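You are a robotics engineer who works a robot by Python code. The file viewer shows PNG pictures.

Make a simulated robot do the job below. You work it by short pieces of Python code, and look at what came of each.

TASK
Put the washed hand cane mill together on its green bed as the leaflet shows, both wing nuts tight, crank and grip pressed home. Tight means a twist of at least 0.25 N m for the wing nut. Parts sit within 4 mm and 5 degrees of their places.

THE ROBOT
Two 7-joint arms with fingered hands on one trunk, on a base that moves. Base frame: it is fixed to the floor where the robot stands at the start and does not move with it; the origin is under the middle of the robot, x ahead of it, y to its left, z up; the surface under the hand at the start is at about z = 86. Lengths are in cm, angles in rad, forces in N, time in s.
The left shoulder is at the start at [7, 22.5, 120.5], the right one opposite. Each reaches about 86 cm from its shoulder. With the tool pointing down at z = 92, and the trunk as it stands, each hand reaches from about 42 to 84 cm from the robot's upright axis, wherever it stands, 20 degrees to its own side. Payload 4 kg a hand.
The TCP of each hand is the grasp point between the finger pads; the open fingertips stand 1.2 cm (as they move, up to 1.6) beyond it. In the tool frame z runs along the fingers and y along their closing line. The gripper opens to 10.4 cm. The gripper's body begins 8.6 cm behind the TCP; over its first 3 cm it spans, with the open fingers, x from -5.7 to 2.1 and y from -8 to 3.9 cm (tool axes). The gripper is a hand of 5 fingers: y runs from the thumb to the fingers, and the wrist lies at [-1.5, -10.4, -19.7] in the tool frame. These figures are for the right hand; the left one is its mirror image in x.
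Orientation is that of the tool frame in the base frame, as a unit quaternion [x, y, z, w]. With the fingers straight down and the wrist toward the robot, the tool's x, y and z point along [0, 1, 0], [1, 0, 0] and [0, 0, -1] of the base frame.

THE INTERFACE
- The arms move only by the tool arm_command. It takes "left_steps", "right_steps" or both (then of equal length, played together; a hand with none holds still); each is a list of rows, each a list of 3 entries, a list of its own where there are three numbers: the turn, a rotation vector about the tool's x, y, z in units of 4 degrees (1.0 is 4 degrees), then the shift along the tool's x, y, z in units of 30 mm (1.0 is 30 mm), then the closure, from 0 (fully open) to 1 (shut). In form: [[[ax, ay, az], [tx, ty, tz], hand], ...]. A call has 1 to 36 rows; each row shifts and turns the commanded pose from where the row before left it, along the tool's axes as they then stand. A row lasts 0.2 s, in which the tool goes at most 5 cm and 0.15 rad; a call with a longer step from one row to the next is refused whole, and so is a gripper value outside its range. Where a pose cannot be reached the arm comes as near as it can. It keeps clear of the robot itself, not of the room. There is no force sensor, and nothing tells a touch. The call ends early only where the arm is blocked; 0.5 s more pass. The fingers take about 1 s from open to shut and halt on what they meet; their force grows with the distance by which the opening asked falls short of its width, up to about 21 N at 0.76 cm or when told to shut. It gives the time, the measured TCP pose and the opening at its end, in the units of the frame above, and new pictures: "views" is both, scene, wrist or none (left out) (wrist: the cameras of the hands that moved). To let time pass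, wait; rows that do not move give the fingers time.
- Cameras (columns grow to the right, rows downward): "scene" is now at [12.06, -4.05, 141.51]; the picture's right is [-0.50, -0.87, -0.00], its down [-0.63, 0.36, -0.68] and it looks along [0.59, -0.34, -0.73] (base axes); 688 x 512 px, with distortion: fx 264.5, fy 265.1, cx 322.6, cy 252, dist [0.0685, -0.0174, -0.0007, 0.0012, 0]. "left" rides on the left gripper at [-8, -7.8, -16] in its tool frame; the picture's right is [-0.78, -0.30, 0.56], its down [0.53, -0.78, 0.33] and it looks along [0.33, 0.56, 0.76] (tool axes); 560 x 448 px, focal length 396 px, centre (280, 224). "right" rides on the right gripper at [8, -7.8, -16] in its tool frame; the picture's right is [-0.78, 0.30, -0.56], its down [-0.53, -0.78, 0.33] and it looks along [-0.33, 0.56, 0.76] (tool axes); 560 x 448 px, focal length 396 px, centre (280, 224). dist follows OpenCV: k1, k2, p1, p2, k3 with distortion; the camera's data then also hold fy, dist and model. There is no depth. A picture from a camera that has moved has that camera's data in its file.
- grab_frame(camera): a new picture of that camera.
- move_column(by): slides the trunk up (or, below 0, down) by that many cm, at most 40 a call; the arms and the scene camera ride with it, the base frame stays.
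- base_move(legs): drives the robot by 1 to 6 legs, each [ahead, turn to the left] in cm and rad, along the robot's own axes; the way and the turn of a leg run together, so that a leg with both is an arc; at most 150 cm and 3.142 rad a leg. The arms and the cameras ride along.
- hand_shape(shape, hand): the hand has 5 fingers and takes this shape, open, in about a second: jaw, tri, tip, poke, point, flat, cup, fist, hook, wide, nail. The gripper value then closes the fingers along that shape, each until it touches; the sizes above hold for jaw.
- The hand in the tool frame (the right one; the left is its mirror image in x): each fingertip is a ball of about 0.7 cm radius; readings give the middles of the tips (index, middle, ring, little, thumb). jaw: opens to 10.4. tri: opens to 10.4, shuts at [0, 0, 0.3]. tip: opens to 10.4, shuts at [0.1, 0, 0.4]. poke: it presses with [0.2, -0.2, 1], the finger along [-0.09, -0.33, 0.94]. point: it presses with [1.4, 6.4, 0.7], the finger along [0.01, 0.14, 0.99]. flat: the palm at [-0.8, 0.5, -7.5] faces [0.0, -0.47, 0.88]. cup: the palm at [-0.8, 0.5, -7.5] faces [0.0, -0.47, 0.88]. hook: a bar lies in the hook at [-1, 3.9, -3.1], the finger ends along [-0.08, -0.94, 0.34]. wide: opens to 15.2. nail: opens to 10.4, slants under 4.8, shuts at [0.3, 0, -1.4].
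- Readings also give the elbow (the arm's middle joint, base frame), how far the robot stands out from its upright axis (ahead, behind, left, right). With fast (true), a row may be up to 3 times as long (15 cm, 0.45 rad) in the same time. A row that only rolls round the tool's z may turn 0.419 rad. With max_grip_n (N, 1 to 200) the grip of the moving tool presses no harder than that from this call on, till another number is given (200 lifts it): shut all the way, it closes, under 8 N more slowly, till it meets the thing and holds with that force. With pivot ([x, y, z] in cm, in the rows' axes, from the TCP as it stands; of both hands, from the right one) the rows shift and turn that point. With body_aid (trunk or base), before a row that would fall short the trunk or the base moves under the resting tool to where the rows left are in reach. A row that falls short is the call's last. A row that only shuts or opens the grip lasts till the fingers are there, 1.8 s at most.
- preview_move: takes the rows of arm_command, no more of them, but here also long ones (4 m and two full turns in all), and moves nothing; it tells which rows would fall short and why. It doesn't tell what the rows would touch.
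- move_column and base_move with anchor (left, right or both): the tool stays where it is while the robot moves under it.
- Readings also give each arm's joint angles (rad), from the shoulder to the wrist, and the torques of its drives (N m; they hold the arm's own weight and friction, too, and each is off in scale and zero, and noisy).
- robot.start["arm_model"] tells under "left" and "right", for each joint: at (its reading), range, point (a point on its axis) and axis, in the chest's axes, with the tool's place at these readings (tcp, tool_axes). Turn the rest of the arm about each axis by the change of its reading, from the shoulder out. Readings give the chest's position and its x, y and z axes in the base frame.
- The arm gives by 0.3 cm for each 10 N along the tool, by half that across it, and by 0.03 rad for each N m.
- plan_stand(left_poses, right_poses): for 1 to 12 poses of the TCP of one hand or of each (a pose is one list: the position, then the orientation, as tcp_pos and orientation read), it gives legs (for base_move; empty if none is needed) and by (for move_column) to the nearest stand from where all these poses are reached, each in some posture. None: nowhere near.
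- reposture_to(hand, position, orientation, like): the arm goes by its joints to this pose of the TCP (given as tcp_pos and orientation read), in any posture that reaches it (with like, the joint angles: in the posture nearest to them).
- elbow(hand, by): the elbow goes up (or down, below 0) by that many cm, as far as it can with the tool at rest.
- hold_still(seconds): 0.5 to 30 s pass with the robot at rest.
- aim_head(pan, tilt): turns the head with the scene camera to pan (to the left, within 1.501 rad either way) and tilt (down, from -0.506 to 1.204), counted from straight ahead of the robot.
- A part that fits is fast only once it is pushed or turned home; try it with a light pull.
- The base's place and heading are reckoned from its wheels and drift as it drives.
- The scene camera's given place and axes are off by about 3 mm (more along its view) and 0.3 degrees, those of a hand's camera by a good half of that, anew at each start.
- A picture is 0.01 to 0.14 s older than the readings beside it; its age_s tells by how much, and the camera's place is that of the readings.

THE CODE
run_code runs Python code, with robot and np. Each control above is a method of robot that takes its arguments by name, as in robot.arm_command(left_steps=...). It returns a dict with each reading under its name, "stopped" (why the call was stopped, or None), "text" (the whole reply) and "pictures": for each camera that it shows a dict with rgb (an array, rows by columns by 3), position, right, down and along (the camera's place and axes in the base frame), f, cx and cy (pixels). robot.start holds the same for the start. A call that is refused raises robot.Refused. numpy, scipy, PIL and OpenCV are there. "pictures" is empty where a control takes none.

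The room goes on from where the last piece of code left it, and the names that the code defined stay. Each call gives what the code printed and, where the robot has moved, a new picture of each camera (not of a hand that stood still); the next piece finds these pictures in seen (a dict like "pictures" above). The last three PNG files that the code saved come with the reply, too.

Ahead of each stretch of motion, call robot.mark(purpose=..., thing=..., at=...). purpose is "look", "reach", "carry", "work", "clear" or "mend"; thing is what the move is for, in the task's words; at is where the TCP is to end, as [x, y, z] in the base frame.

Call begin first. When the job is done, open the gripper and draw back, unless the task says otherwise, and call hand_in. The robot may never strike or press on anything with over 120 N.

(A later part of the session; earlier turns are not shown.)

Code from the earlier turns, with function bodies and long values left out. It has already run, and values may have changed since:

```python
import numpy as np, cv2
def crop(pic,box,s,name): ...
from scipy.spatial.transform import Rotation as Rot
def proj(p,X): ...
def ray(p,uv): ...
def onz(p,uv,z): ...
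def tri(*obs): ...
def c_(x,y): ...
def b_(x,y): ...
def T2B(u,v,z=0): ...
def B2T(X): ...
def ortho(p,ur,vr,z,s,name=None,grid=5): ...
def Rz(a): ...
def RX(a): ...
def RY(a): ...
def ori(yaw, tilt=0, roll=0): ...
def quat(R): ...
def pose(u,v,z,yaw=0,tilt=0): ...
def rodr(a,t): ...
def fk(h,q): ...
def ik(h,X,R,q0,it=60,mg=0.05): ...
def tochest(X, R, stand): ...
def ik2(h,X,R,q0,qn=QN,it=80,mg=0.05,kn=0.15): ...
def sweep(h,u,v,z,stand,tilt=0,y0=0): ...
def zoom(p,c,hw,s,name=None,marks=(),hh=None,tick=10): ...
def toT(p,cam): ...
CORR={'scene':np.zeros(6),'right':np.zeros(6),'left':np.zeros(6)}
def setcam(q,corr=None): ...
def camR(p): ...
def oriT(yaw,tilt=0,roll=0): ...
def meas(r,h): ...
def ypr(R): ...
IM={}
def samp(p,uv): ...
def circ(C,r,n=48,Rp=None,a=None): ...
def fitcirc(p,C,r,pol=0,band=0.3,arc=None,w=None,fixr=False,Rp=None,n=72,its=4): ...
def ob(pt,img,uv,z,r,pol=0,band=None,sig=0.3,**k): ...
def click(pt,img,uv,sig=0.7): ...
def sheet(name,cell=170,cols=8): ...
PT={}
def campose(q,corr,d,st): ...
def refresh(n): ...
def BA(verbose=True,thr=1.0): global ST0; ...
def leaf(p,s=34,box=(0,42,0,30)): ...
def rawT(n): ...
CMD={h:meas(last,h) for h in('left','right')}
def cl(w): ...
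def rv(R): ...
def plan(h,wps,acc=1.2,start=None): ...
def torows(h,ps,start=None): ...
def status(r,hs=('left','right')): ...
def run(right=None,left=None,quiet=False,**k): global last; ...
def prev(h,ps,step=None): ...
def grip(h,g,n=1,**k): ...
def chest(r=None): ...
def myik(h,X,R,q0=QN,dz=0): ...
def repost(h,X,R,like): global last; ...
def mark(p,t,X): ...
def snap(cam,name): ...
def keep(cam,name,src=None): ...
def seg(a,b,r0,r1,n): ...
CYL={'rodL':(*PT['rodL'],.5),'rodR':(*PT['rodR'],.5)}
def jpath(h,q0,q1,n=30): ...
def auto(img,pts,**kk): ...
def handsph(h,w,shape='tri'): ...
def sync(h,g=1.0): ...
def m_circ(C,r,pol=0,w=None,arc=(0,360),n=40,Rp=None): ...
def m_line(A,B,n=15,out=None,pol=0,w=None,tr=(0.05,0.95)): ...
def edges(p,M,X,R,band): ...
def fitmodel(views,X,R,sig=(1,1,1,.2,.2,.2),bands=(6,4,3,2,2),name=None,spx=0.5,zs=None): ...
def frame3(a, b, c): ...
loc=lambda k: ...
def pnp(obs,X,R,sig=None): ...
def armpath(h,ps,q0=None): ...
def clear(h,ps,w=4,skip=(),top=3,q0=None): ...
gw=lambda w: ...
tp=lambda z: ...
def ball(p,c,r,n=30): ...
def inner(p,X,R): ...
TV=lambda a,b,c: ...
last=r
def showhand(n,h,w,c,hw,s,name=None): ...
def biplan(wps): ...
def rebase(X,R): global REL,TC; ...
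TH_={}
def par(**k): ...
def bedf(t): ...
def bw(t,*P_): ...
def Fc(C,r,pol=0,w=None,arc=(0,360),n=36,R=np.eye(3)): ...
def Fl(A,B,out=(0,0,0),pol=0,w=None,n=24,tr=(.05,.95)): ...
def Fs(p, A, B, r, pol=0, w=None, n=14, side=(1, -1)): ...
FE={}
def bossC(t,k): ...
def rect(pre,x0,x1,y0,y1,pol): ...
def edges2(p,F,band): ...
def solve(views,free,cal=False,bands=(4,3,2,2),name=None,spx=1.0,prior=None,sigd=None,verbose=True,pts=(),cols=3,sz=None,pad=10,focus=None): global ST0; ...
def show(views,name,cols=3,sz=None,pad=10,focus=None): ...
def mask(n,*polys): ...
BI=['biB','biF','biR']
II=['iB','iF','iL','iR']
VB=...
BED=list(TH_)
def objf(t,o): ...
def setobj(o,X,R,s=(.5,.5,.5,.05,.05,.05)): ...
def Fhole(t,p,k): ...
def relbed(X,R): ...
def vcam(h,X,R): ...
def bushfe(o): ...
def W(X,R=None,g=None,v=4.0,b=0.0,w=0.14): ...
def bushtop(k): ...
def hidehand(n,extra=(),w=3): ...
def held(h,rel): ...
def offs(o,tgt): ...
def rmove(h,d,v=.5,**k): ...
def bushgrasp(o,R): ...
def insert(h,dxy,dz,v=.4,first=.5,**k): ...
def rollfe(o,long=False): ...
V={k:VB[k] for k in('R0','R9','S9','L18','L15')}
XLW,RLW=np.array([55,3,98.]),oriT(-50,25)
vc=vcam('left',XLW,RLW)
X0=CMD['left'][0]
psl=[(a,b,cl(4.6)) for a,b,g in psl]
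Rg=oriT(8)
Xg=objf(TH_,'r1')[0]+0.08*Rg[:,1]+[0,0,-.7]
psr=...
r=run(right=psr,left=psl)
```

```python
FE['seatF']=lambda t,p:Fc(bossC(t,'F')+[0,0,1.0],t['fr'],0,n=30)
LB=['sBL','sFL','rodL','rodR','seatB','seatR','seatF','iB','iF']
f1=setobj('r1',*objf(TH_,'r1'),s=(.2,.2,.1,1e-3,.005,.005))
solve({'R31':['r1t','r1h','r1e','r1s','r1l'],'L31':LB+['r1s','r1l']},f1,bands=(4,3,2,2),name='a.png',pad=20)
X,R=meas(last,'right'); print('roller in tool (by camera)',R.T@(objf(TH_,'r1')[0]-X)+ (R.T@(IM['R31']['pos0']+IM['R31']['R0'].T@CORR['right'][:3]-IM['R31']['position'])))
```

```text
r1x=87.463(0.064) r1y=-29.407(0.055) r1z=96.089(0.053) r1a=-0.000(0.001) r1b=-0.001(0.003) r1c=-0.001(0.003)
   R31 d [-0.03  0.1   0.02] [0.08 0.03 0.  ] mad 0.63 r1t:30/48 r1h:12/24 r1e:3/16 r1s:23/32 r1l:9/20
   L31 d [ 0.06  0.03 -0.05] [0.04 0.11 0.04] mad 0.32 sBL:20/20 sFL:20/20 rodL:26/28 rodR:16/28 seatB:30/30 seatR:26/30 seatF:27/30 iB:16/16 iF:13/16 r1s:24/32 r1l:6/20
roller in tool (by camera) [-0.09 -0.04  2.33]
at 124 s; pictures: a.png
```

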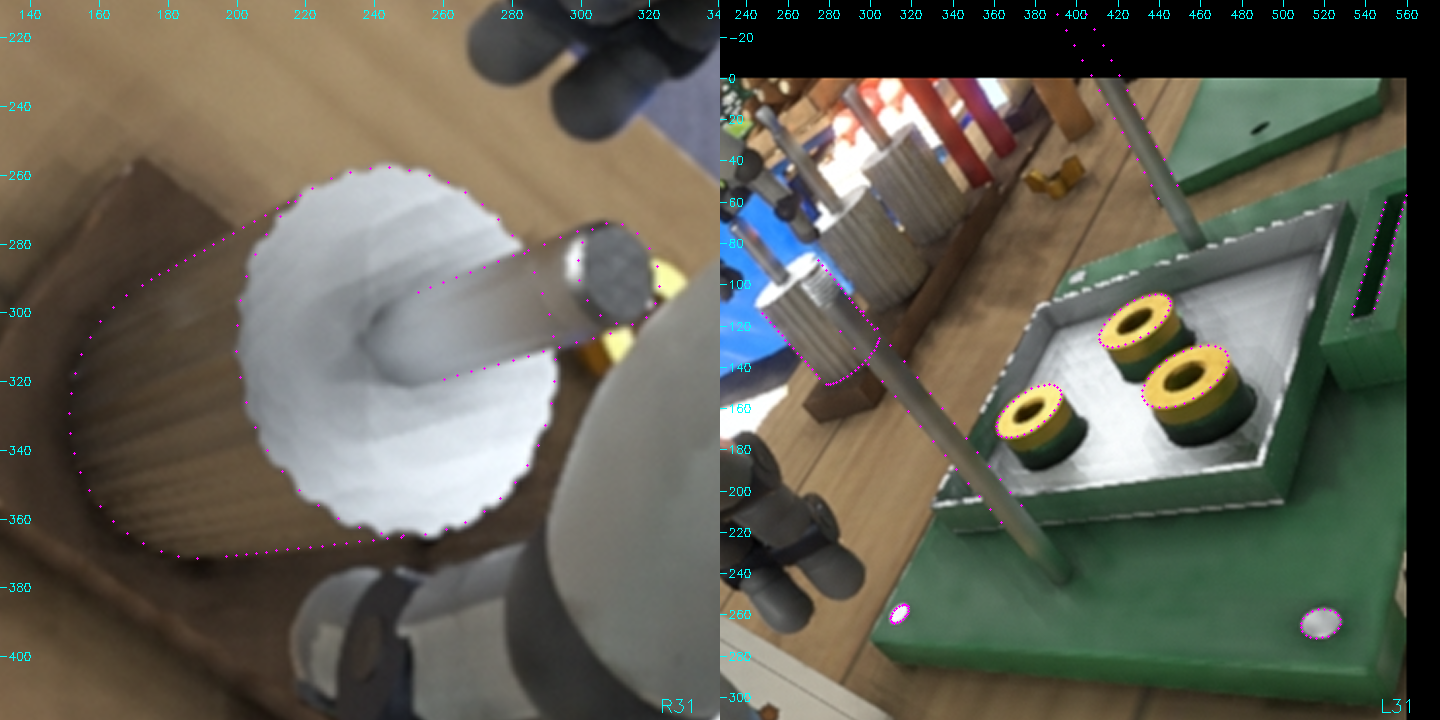

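```python
def intool(n,X):
    p=IM[n]; q=setcam(dict(p)); Xc=camR(p)@(X-p['position']); Xn=q['position']+camR(q).T@Xc; return p['tool'][1].T@(Xn-p['tool'][0])
d=intool('R31',objf(TH_,'r1')[0]); X0,R_=CMD['right']
r=run(plan('right',[W(X0+R_@(d-[0,-.08,-.7]),v=1.2)])); print(r['right_joint torques'])
r=grip('right',1.0,max_grip_n=200); print(r['right_fingertips'],r['right_joint torques'])
mark('carry','roller',bushtop('B')+[0,0,7.1])
r=rmove('right',[0,0,4],v=1); print(r['right_fingertips'],r['right_joint torques'])
snap('right','R32'); snap('left','L32')
f1=setobj('r1',objf(TH_,'r1')[0]+[0,0,4],np.eye(3),s=(.3,.3,.3,1e-3,.05,.05))
solve({'R32':['r1t','r1s','r1l'],'L32':LB+['r1s','r1l']},f1,bands=(6,4,3,2,2),name='a.png',pad=30,focus=['r1s','r1t'])
print(intool('R32',objf(TH_,'r1')[0]))
```

```text
right X [ 87.62 -29.3   95.3 ] ypr [ 8.03 -0.25  0.05] err [-0.05  0.15 -0.09] [0.01 0.26 0.03] w 7.34 q [ 1.33  0.58 -1.33  1.28  0.91 -1.14  0.79]
t 125.0 chest [ 14.49 -21.8  120.53] stopped None
[18.67, 0.92, 7.52, 1.1, -0.44, 0.59, 0.06]
right X [ 87.62 -29.27  95.29] ypr [ 8.1  -0.25  0.05] err [-0.05  0.17 -0.1 ] [0.01 0.26 0.1 ] w 4.55 q [ 1.33  0.58 -1.33  1.28  0.91 -1.14  0.79]
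t 126.7 chest [ 14.5  -21.79 120.53] stopped None
[[0.95, 2.95, 0.4], [-0.87, 3.05, 0.44], [-2.49, -0.67, -6.03], [-3.63, -0.89, -6.62], [-0.04, -3.31, 0.28]] [19.32, 1.22, 7.66, 0.72, -0.41, 0.35, -0.03]
right X [ 87.56 -29.22  99.34] ypr [ 8.03 -0.25  0.05] err [-0.11  0.23 -0.05] [0.01 0.26 0.03] w 4.39 q [ 1.38  0.58 -1.29  1.3   0.94 -1.21  0.77]
t 128.6 chest [ 14.53 -21.81 120.53] stopped None
[[0.95, 2.95, 0.4], [-0.87, 3.05, 0.44], [-2.47, -0.51, -6.55], [-3.67, -0.53, -7.05], [-0.04, -3.31, 0.28]] [22.31, 1.63, 10.06, 1.9, -0.77, 0.91, 0.11]
r1x=87.533(0.069) r1y=-29.522(0.057) r1z=99.830(0.059) r1a=-0.000(0.001) r1b=0.018(0.004) r1c=0.017(0.004)
   R32 d [-0.04  0.05  0.01] [0.04 0.03 0.  ] mad 0.47 r1t:15/48 r1s:21/32 r1l:13/20
   L32 d [ 0.03 -0.03 -0.07] [-0.08  0.08  0.01] mad 0.26 sBL:20/20 sFL:20/20 rodL:25/28 rodR:16/28 seatB:29/30 seatR:23/30 seatF:28/30 iB:16/16 iF:12/16 r1s:27/32 r1l:10/20
[-0.29 -0.02 -0.54]
at 129 s; pictures: scene, right, a.png
```

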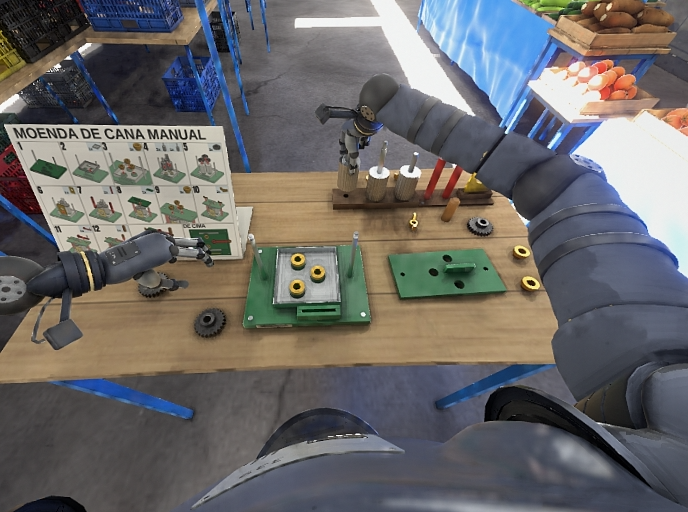

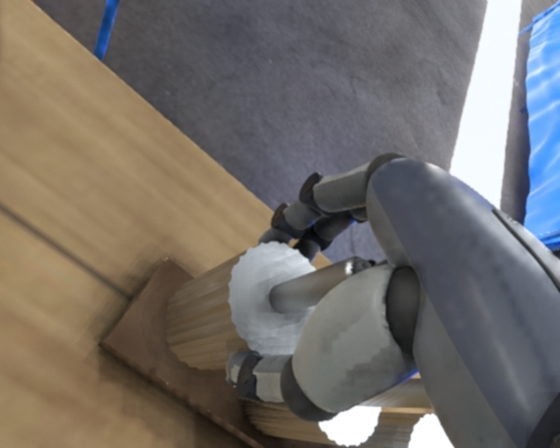

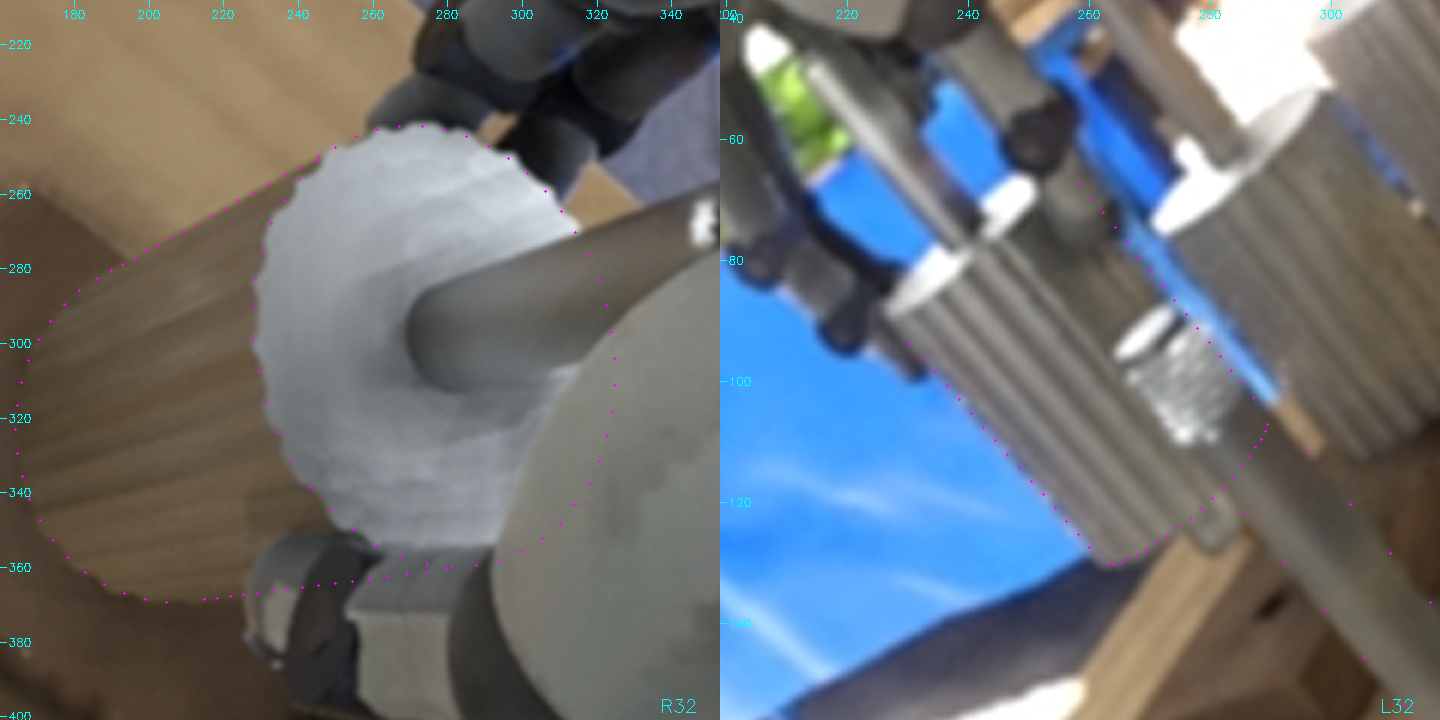

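```python
CYL.pop('r1'); CYL.pop('r1t')
rel=np.array([-.15,-.02,-.55]); Rp=oriT(25); Xp=bushtop('B')+[0,0,TH_['Rh']+2.5]-Rp@rel
ps=plan('right',[W([84,-27.5,103.5],v=2,b=2.5),W(Xp+[2,-1,2.3],Rp,v=3,b=2.5),W(Xp,Rp,v=1.2)],acc=.7)
print(clear('right',ps,4.5)); r=run(ps); print(r['right_fingertips'])
snap('right','R33'); snap('left','L33'); snap('scene','S33')
def hideR(n,extra=()):
    p=IM[n]; m=np.zeros(p['rgb'].shape[:2],np.uint8); cv2.fillPoly(m,[np.array([(560,448),(560,255),(395,145),(300,170),(268,215),(255,240),(300,244),(318,268),(352,255),(360,270),(318,305),(293,352),(250,347),(222,355),(222,400),(300,430),(440,448)],np.int32)]+[np.array(e,np.int32) for e in extra],1); p['mask']=m>0
hideR('R33')
f1=setobj('r1',held('right',rel),np.eye(3),s=(.3,.3,.3,1e-3,.05,.05))
V={'R33':['r1t','r1s','r1l','rodL','sBL','eB'],'L33':['sBL','sFL','rodL','seatB','seatF','iB','iF','r1s','r1l','r1u']}
solve(V,f1,bands=(7,5,3,2,2),name='a.png',pad=30,focus=['r1s','r1t','seatB'])
def roffs(o,k): X,R=objf(TH_,o); t=bushtop(k); print('top',X-t,'bottom',X-R[:,2]*TH_['Rh']-t,'stub',X-R[:,2]*(TH_['Rh']+TH_['Rb'])-t,'tilt',np.degrees([TH_[o+'b'],TH_[o+'c']]))
roffs('r1','B')
```

```text
([('r2t', (3.3, 0, [-4, 0, -5])), ('r2', (6.0, 0, [-1, 3, 0])), ('rodL', (7.1, 14, [1, 3, 0]))], 'IK ok', [1.35, 0.51, -1.36, 2.08, 0.84, -1.53, 1.22], 'elbow', [56.0, -52.0, 114.0])
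right X [ 62.96 -15.91 100.06] ypr [25.17 -0.16  0.16] err [-0.11 -0.13  0.07] [0.08 0.21 0.17] w 4.35 q [ 1.37  0.52 -1.37  2.08  0.86 -1.53  1.23]
t 132.1 chest [ 14.62 -21.69 120.3 ] stopped None
[[0.95, 2.95, 0.4], [-0.87, 3.05, 0.44], [-2.47, -0.51, -6.55], [-3.67, -0.53, -7.05], [-0.04, -3.31, 0.28]]
r1x=62.981(0.032) r1y=-16.027(0.022) r1z=100.587(0.038) r1a=0.000(0.001) r1b=0.020(0.004) r1c=0.014(0.003)
   R33 d [0.09 0.09 0.06] [-0.01 -0.1  -0.05] mad 0.29 r1t:15/48 r1s:17/32 r1l:15/20 rodL:22/28 sBL:20/20 eB:13/40
   L33 d [-0.   -0.03 -0.06] [-0.07  0.02  0.01] mad 0.29 sBL:20/20 sFL:20/20 rodL:26/28 seatB:23/30 seatF:23/30 iB:16/16 iF:12/16 r1s:27/32 r1l:16/20 r1u:3/12
top [-0.13 -0.1  10.27] bottom [-0.28  0.01  2.55] stub [-0.32  0.04  0.85] tilt [1.17 0.81]
at 132 s; pictures: scene, right, a.png
```

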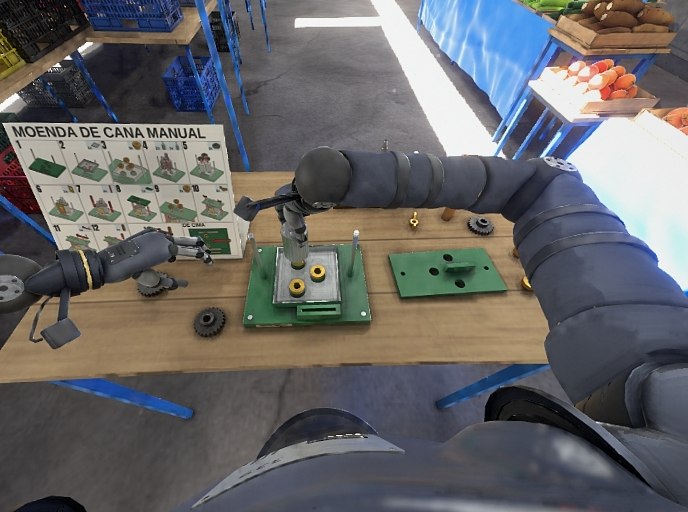

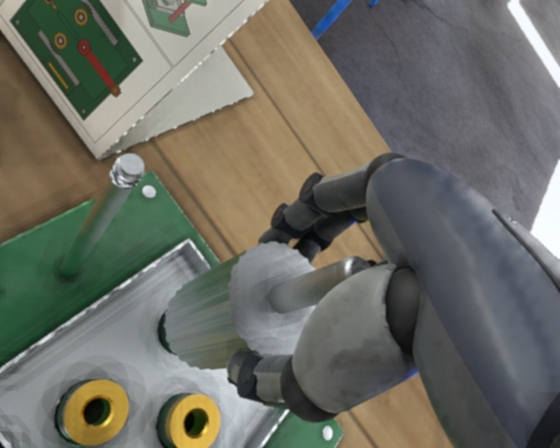

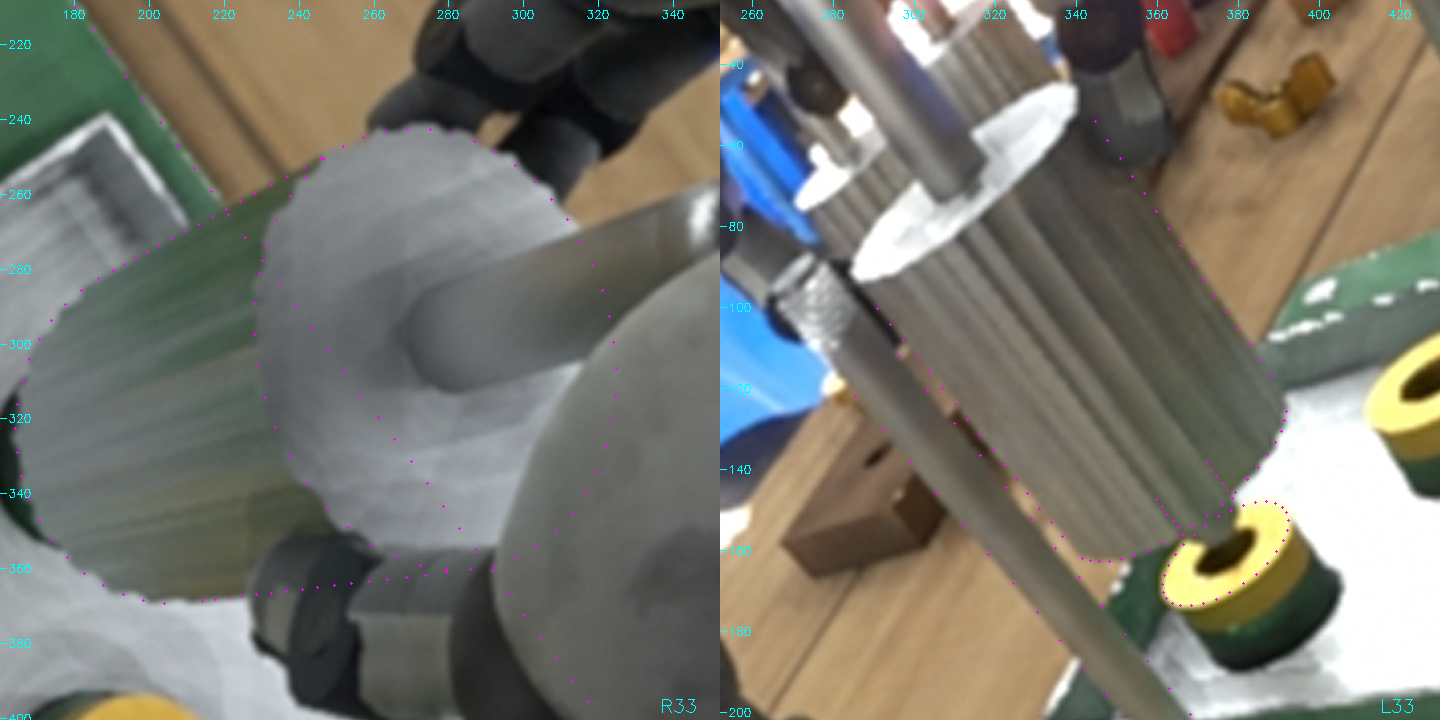

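```python
V={'R33':['r1t','r1s','r1l','rodL','sBL','seatF','seatR'],'L33':['sBL','sFL','rodL','seatB','seatF','seatR','iB','iF','r1t','r1s','r1l','r1v']}
TH_['Rb']=2.0
solve(V,f1+['Rb','Rh'],bands=(4,3,2,2)); roffs('r1','B')
zoom(IM['L33'],(376,155),26,18,'a.png',marks=[proj(IM['L33'],FE[f](TH_,IM['L33'])[0]) for f in('r1v','r1u')]+[proj(IM['L33'],bushtop('B')+[0,0,z]) for z in(0,.5,1)]);
```

```text
r1x=62.912(0.024) r1y=-15.994(0.018) r1z=100.784(0.025) r1a=-0.000(0.001) r1b=0.006(0.004) r1c=0.007(0.003) Rb=1.920(0.054) Rh=7.928(0.033)
   R33 d [0.1  0.05 0.06] [-0.   -0.11  0.11] mad 0.33 r1t:17/48 r1s:17/32 r1l:16/20 rodL:20/28 sBL:20/20 seatF:26/30 seatR:21/30
   L33 d [-0.   -0.04 -0.06] [-0.06  0.03  0.01] mad 0.29 sBL:20/20 sFL:20/20 rodL:25/28 seatB:23/30 seatF:24/30 seatR:20/30 iB:16/16 iF:12/16 r1t:45/48 r1s:24/32 r1l:18/20 r1v:6/8
top [-0.19 -0.06 10.47] bottom [-0.24 -0.    2.54] stub [-0.25  0.01  0.62] tilt [0.32 0.43]
at 132 s; pictures: a.png
```

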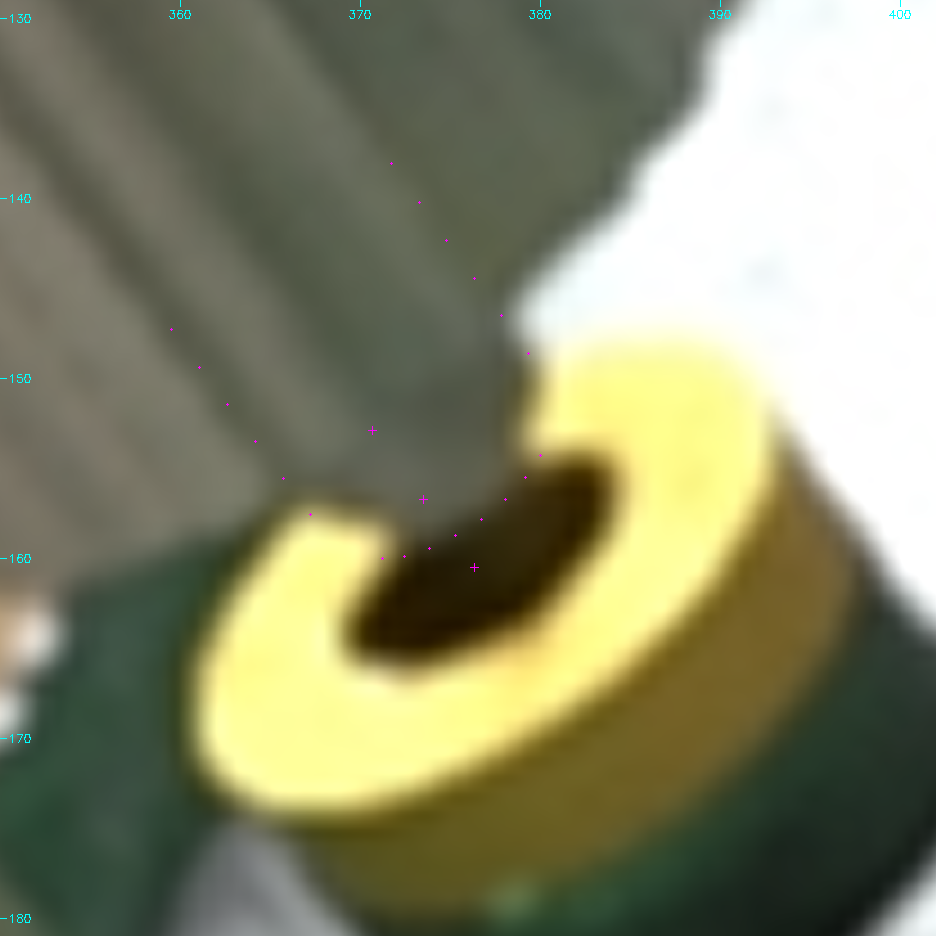

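```python
r=insert('right',(.23,.01),2.55,v=.35,first=.35); print(r['right_joint torques'])
snap('right','R34'); snap('left','L34'); hideR('R34')
f1=setobj('r1',bushtop('B')+[0,0,TH_['Rh']],np.eye(3),s=(.3,.3,.5,1e-3,.05,.05))
V={'R34':['r1t','r1s','r1l','rodL','sBL','seatF','seatR'],'L34':['sBL','sFL','rodL','seatF','iB','iF','r1t','r1s','r1l']}
solve(V,f1,bands=(6,4,3,2,2),name='a.png',pad=30,focus=['r1s','r1t'],verbose=False); roffs('r1','B')
```

```text
right X [ 63.27 -15.74  97.58] ypr [25.33 -0.24  0.08] err [-0.02  0.04  0.14] [-0.03  0.25  0.33] w 4.35 q [ 1.32  0.52 -1.4   2.07  0.8  -1.49  1.23]
t 134.0 chest [ 14.6 -21.7 120.3] stopped None
[16.8, -0.28, 9.61, 1.04, -1.03, 0.42, 0.07]
top [0.02 0.01 7.9 ] bottom [ 0.01  0.01 -0.03] stub [ 0.01  0.01 -1.95] tilt [ 0.06 -0.  ]
at 134 s; pictures: scene, right, a.png
```

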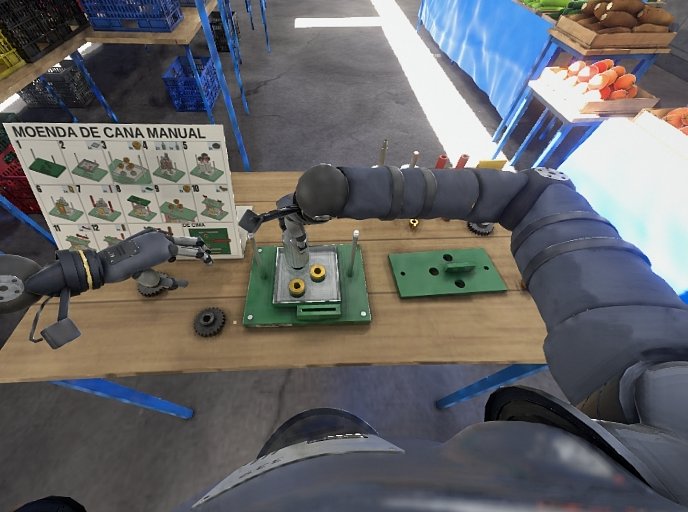

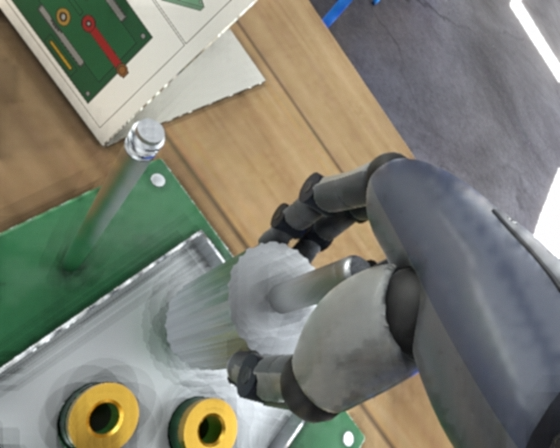

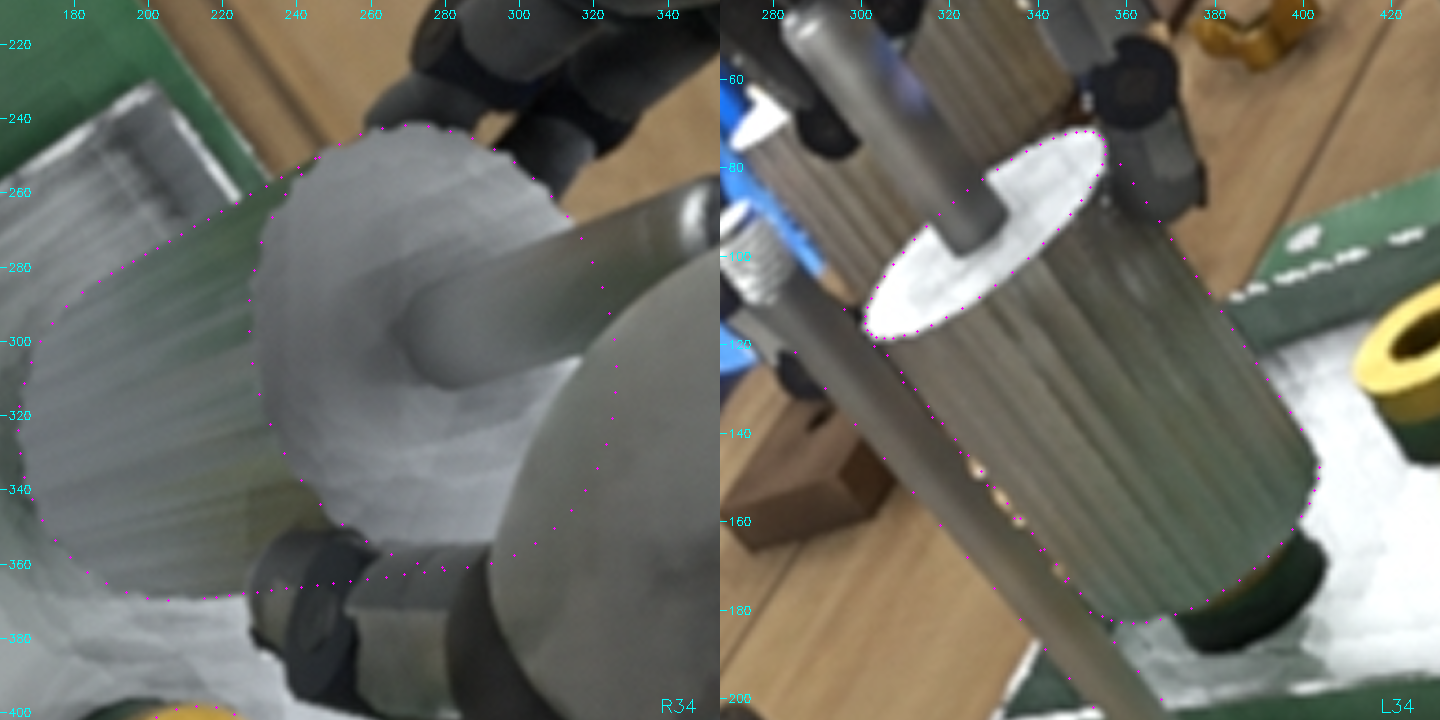

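```python
LOAD={'left':[],'right':[]}; _hs=handsph
def handsph(h,w):
    s=_hs(h,w); return np.vstack([s,np.array(LOAD[h])]) if len(LOAD[h]) else s
def addroller(k,L_=5.2): c=bushtop(k); CYL['roll'+k]=(c[0],c[1],c[2]+7.93,2.8); CYL['shaft'+k]=(c[0],c[1],c[2]+7.93+L_,.67)
addroller('B')
X0=CMD['right'][0]; Rg=oriT(25); Xg=objf(TH_,'r3')[0]+0.08*Rg[:,1]+[0,0,-.7]
ps=plan('right',[W(X0+[0,0,9],v=3,b=2.5),W([76,-38,107.5],Rg,b=8),W(Xg+[0,0,11],Rg,b=3),W(Xg+[0,0,3],Rg,v=2.5)]); ps=[(a,b,cl(7.3)) for a,b,g in ps]
print(clear('right',ps+[(Xg,Rg,0)],7.3,skip=['r3','rollB'],top=5))
mark('clear','roller',X0+[0,0,9]); grip('right',cl(7.3),quiet=True)
mark('reach','roller',Xg); r=run(ps)
snap('right','R35'); snap('left','L35')
f3=setobj('r3',*objf(TH_,'r3'),s=(.2,.2,.1,1e-3,.005,.005)); TH_['Rl']=5.17
solve({'R35':['r3t','r3h','r3e','r3s','r3l']},f3,bands=(5,3,2,2),name='a.png',pad=20); d=intool('R35',objf(TH_,'r3')[0]); print(d)
solve({'L35':['sBL','sFL','rodL','seatF','iB','iF','r1t','r1s','r1l']},f1,bands=(4,3,2,2),verbose=False); roffs('r1','B')
```

```text
([('r3t', (0.8, 18, [0, 2, -8])), ('shaftB', (1.1, 0, [-3, 0, -5])), ('r2t', (2.1, 11, [1, 4, 0])), ('sl1', (2.2, 18, [-4, -1, -6])), ('r2', (3.3, 18, [1, 5, -1]))], 'IK ok', [1.24, 0.91, -1.18, 1.23, 1.33, -0.98, 0.01], 'elbow', [50.0, -64.0, 114.0])
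right X [ 87.7  -46.14  98.55] ypr [25.34 -0.24  0.25] err [0.04 0.19 0.07] [0.12 0.32 0.33] w 7.46 q [ 1.29  0.91 -1.16  1.23  1.34 -1.04  0.01]
t 140.2 chest [ 14.54 -21.79 120.35] stopped None
r3x=87.640(0.077) r3y=-46.316(0.075) r3z=96.142(0.066) r3a=0.000(0.001) r3b=-0.002(0.003) r3c=-0.004(0.003)
   R35 d [ 0.01  0.   -0.02] [-0.    0.02 -0.02] mad 0.56 r3t:26/48 r3h:19/24 r3e:9/16 r3s:16/32 r3l:8/20
[-0.14 -0.11  2.42]
top [-0.19  0.22  8.06] bottom [-0.14  0.17  0.14] stub [-0.13  0.15 -1.78] tilt [-0.35 -0.4 ]
at 140 s; pictures: scene, right, a.png
```

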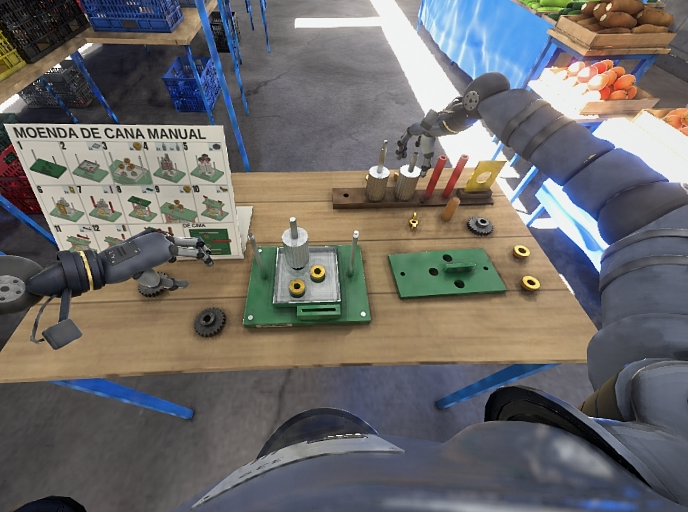

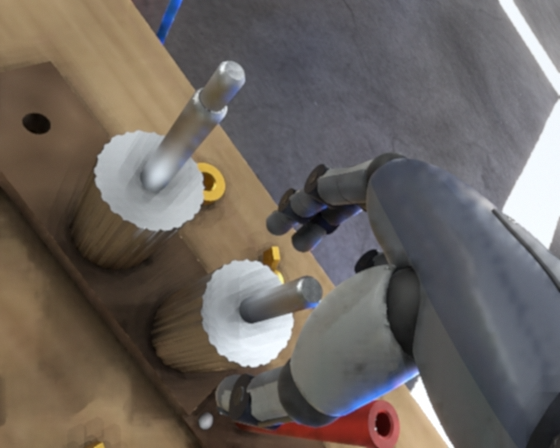

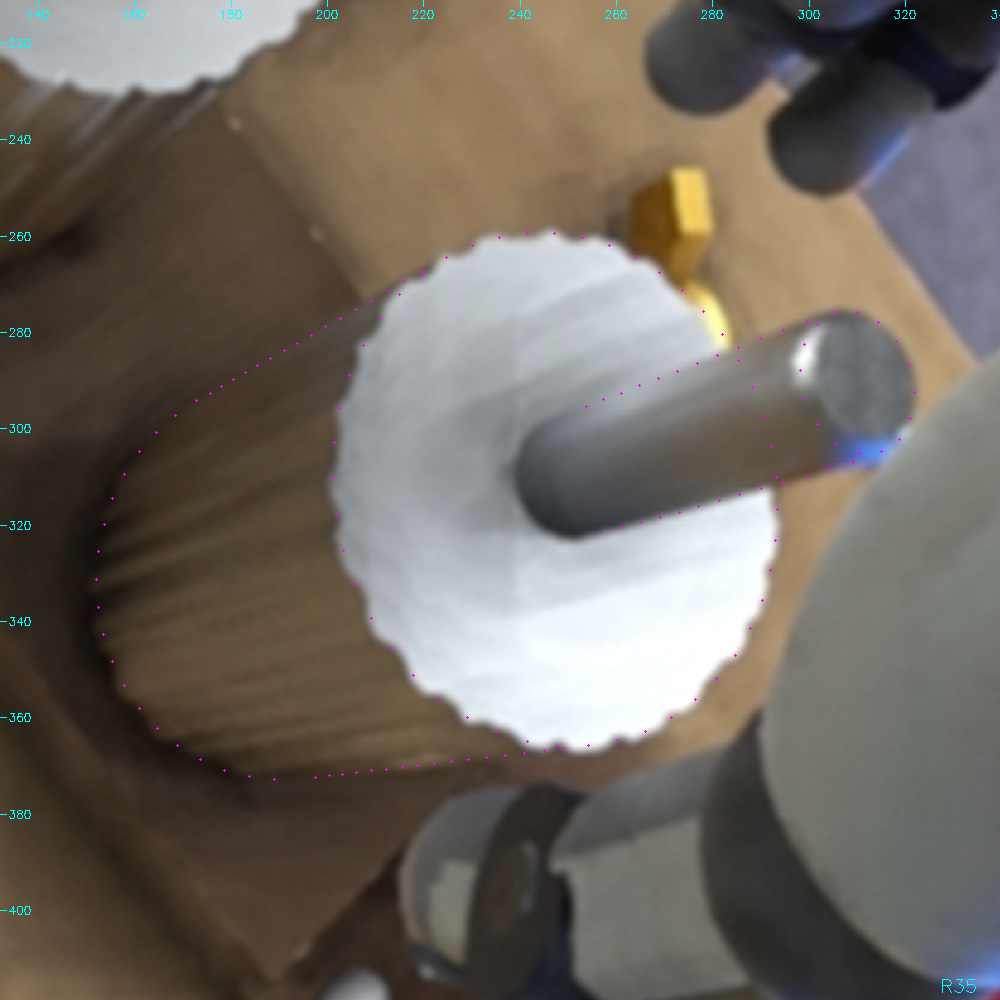

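```python
X0,R_=CMD['right']
r=run(plan('right',[W(X0+R_@(d-[0,-.08,-.7]),v=1.2)]),quiet=True)
r=grip('right',1.0); print(r['right_fingertips'])
CYL.pop('r3'); CYL.pop('r3t')
LOAD['right']=seg((0,0,.3),(0,0,7),2.8,2.8,8)
rel=np.array([-.1,-.02,-.7]); Rp=oriT(100); Xp=bushtop('F')+[0,0,TH_['Rh']+2.5]-Rp@rel
X0=CMD['right'][0]
ps=plan('right',[W(X0+[0,0,4],v=1.3,b=1),W([80,-44,104],oriT(35),v=3,b=4),W([66,-24.5,106],oriT(80),v=3,b=4),W([57,-20.5,106],Rp,v=2.5,b=2),W(Xp+[-.2,0,4],Rp,v=2,b=1.5),W(Xp,Rp,v=1.2)],acc=.7)
print(clear('right',ps,4.5,top=6)); prev('right',ps)
```

```text
right X [ 87.8  -46.33  95.33] ypr [25.33 -0.08  0.08] err [ 0.1   0.14 -0.03] [0.04 0.11 0.33] w 4.43 q [ 1.23  0.9  -1.16  1.21  1.33 -0.98 -0.01]
t 143.9 chest [ 14.58 -21.79 120.35] stopped None
[[0.87, 2.98, 0.48], [-0.9, 3.07, 0.4], [-2.52, -0.62, -6.39], [-3.55, -0.53, -6.88], [-0.06, -3.26, 0.3]]
([('rollB', (1.2, 16, [0, 0, 7])), ('sl1', (2.5, 0, [-4, -1, -6])), ('shaftB', (2.5, 24, [-4, 0, -5])), ('rodR', (2.6, 16, [0, 0, 3])), ('r2', (2.6, 4, [0, 0, 5])), ('r2t', (2.6, 5, [1, 4, -3]))], 'IK ok', [1.26, 0.63, -1.23, 2.01, 1.57, -1.19, -0.27], 'elbow', [55.0, -56.0, 113.0])
right 25 rows: ['every row is in reach']
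at 144 s; pictures: scene, right
```

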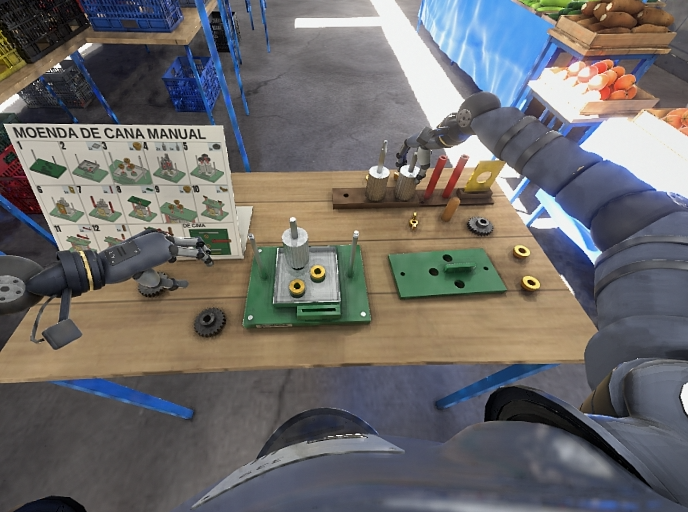

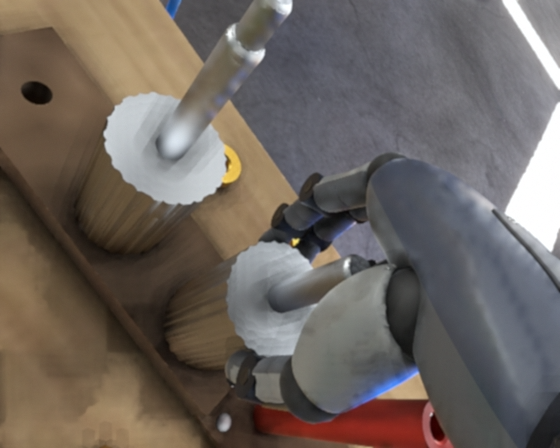

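```python
mark('carry','roller',Xp-[0,0,2.5]); r=run(ps); print(r['right_fingertips'])
snap('right','R36'); snap('left','L36'); hideR('R36')
f3=setobj('r3',held('right',rel),np.eye(3),s=(.3,.3,.3,1e-3,.05,.05))
V={'R36':['r3t','r3s','r3l','sFL','eL','iB','iF','iL'],'L36':['sBL','sFL','rodL','seatF','iB','iF','r3t','r3s','r3l','r3v']}
solve(V,f3,bands=(7,5,3,2,2),name='a.png',pad=40,focus=['r3s','r3t','seatF']); roffs('r3','F')
```

```text
right X [ 55.52 -16.01 100.12] ypr [100.18  -0.06   0.46] err [-0.12 -0.02  0.08] [-0.13  0.44  0.18] w 4.29 q [ 1.24  0.63 -1.22  2.01  1.56 -1.2  -0.27]
t 149.3 chest [ 14.63 -21.65 120.95] stopped None
[[0.89, 2.93, 0.38], [-0.87, 2.92, 0.52], [-2.53, -0.53, -6.54], [-3.72, -0.5, -6.98], [-0.09, -3.36, 0.37]]
r3x=55.477(0.021) r3y=-16.156(0.028) r3z=100.788(0.025) r3a=-0.000(0.001) r3b=0.027(0.003) r3c=-0.010(0.004)
   R36 d [-0.03  0.07 -0.02] [ 0.07 -0.02  0.02] mad 0.38 r3t:10/48 r3s:17/32 r3l:12/20 sFL:20/20 eL:11/30 iB:9/16 iF:16/16 iL:0/5
   L36 d [-0.07 -0.12  0.08] [-0.12  0.06  0.08] mad 0.29 sBL:20/20 sFL:20/20 rodL:22/28 seatF:20/30 iB:16/16 iF:12/16 r3t:19/48 r3s:27/32 r3l:16/20 r3v:5/8
top [-0.26 -0.16 10.47] bottom [-0.48 -0.24  2.55] stub [-0.53 -0.26  0.63] tilt [ 1.54 -0.56]
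at 149 s; pictures: scene, right, a.png
```

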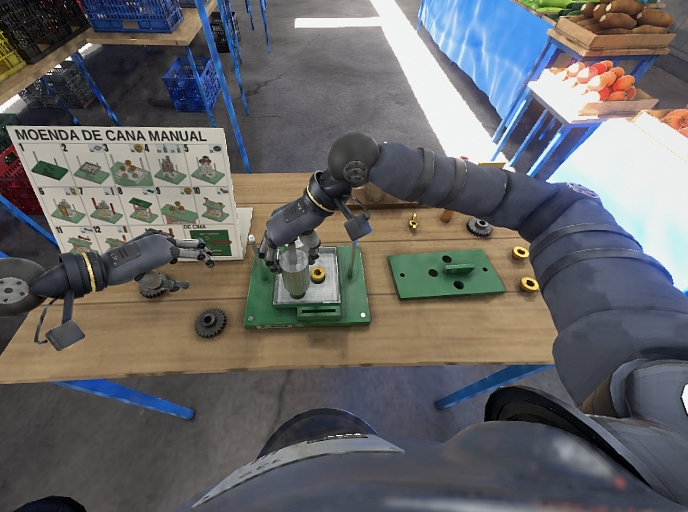

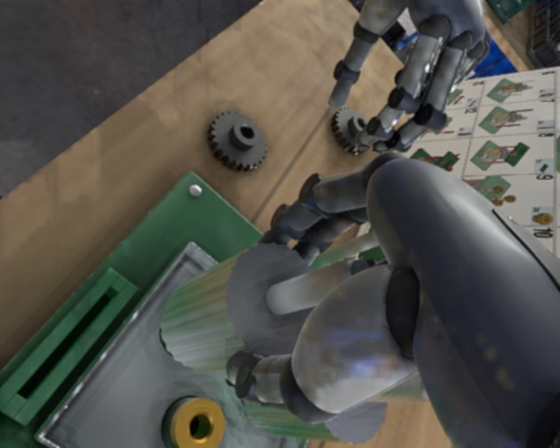

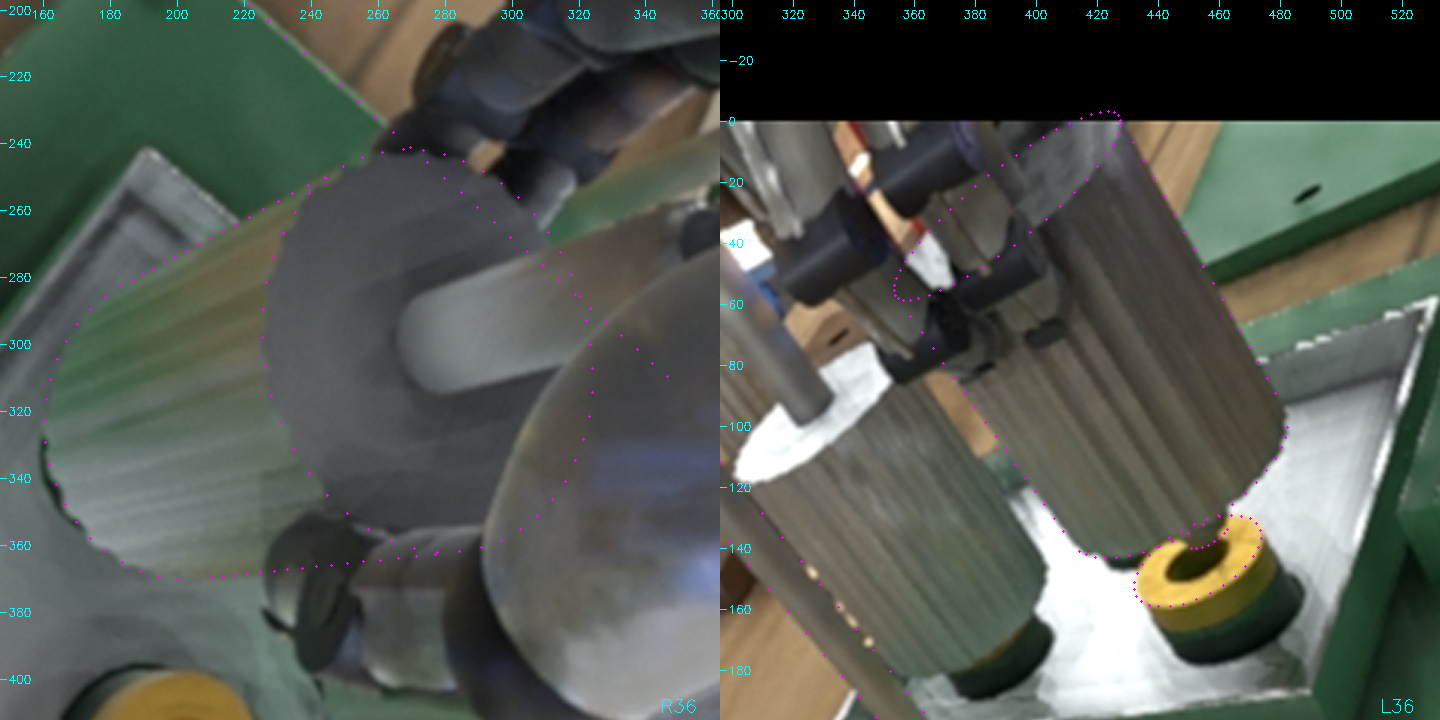

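```python
def align(h,Xo,Ro,Xt,upto=1.0):
    """hand pose that brings object point Xo to Xt and its z axis upright"""
    z=Ro[:,2]; ax=np.cross(z,[0,0,1.]); dR=Rot.from_rotvec(ax*upto).as_matrix(); X,R=CMD[h]
    return Xt+dR@(X-Xo),dR@R
Xo,Ro=objf(TH_,'r3'); stub=Xo-Ro[:,2]*(TH_['Rh']+TH_['Rb'])
X1,R1=align('right',stub,Ro,bushtop('F')+[0,0,.4])
r=run(plan('right',[W(X1,R1,v=.35,w=.015),W(X1-[0,0,.4+TH_['Rb']],v=.35)])); print(r['right_joint torques'])
snap('right','R37'); snap('left','L37'); hideR('R37')
f3=setobj('r3',bushtop('F')+[0,0,TH_['Rh']],np.eye(3),s=(.3,.3,.5,1e-3,.05,.05))
V={'R37':['r3t','r3s','r3l','sFL','eL','iB','iF'],'L37':['sBL','sFL','rodL','iB','iF','r3s','r3l','r3t']}
solve(V,f3,bands=(6,4,3,2,2),name='a.png',pad=30,focus=['r3s','r3t'],verbose=False); roffs('r3','F')
```

```text
right X [ 55.98 -15.9   97.67] ypr [100.18   0.28  -1.35] err [ 0.06 -0.08  0.17] [-0.05  0.26  0.18] w 4.29 q [ 1.22  0.64 -1.26  2.02  1.51 -1.14 -0.29]
t 151.6 chest [ 14.51 -21.78 120.53] stopped None
[15.66, 0.88, 9.95, 1.48, 0.49, 1.24, 0.03]
top [ 0.   -0.    8.03] bottom [0.02 0.   0.1 ] stub [ 0.02  0.   -1.82] tilt [-0.11  0.02]
at 152 s; pictures: scene, right, a.png
```

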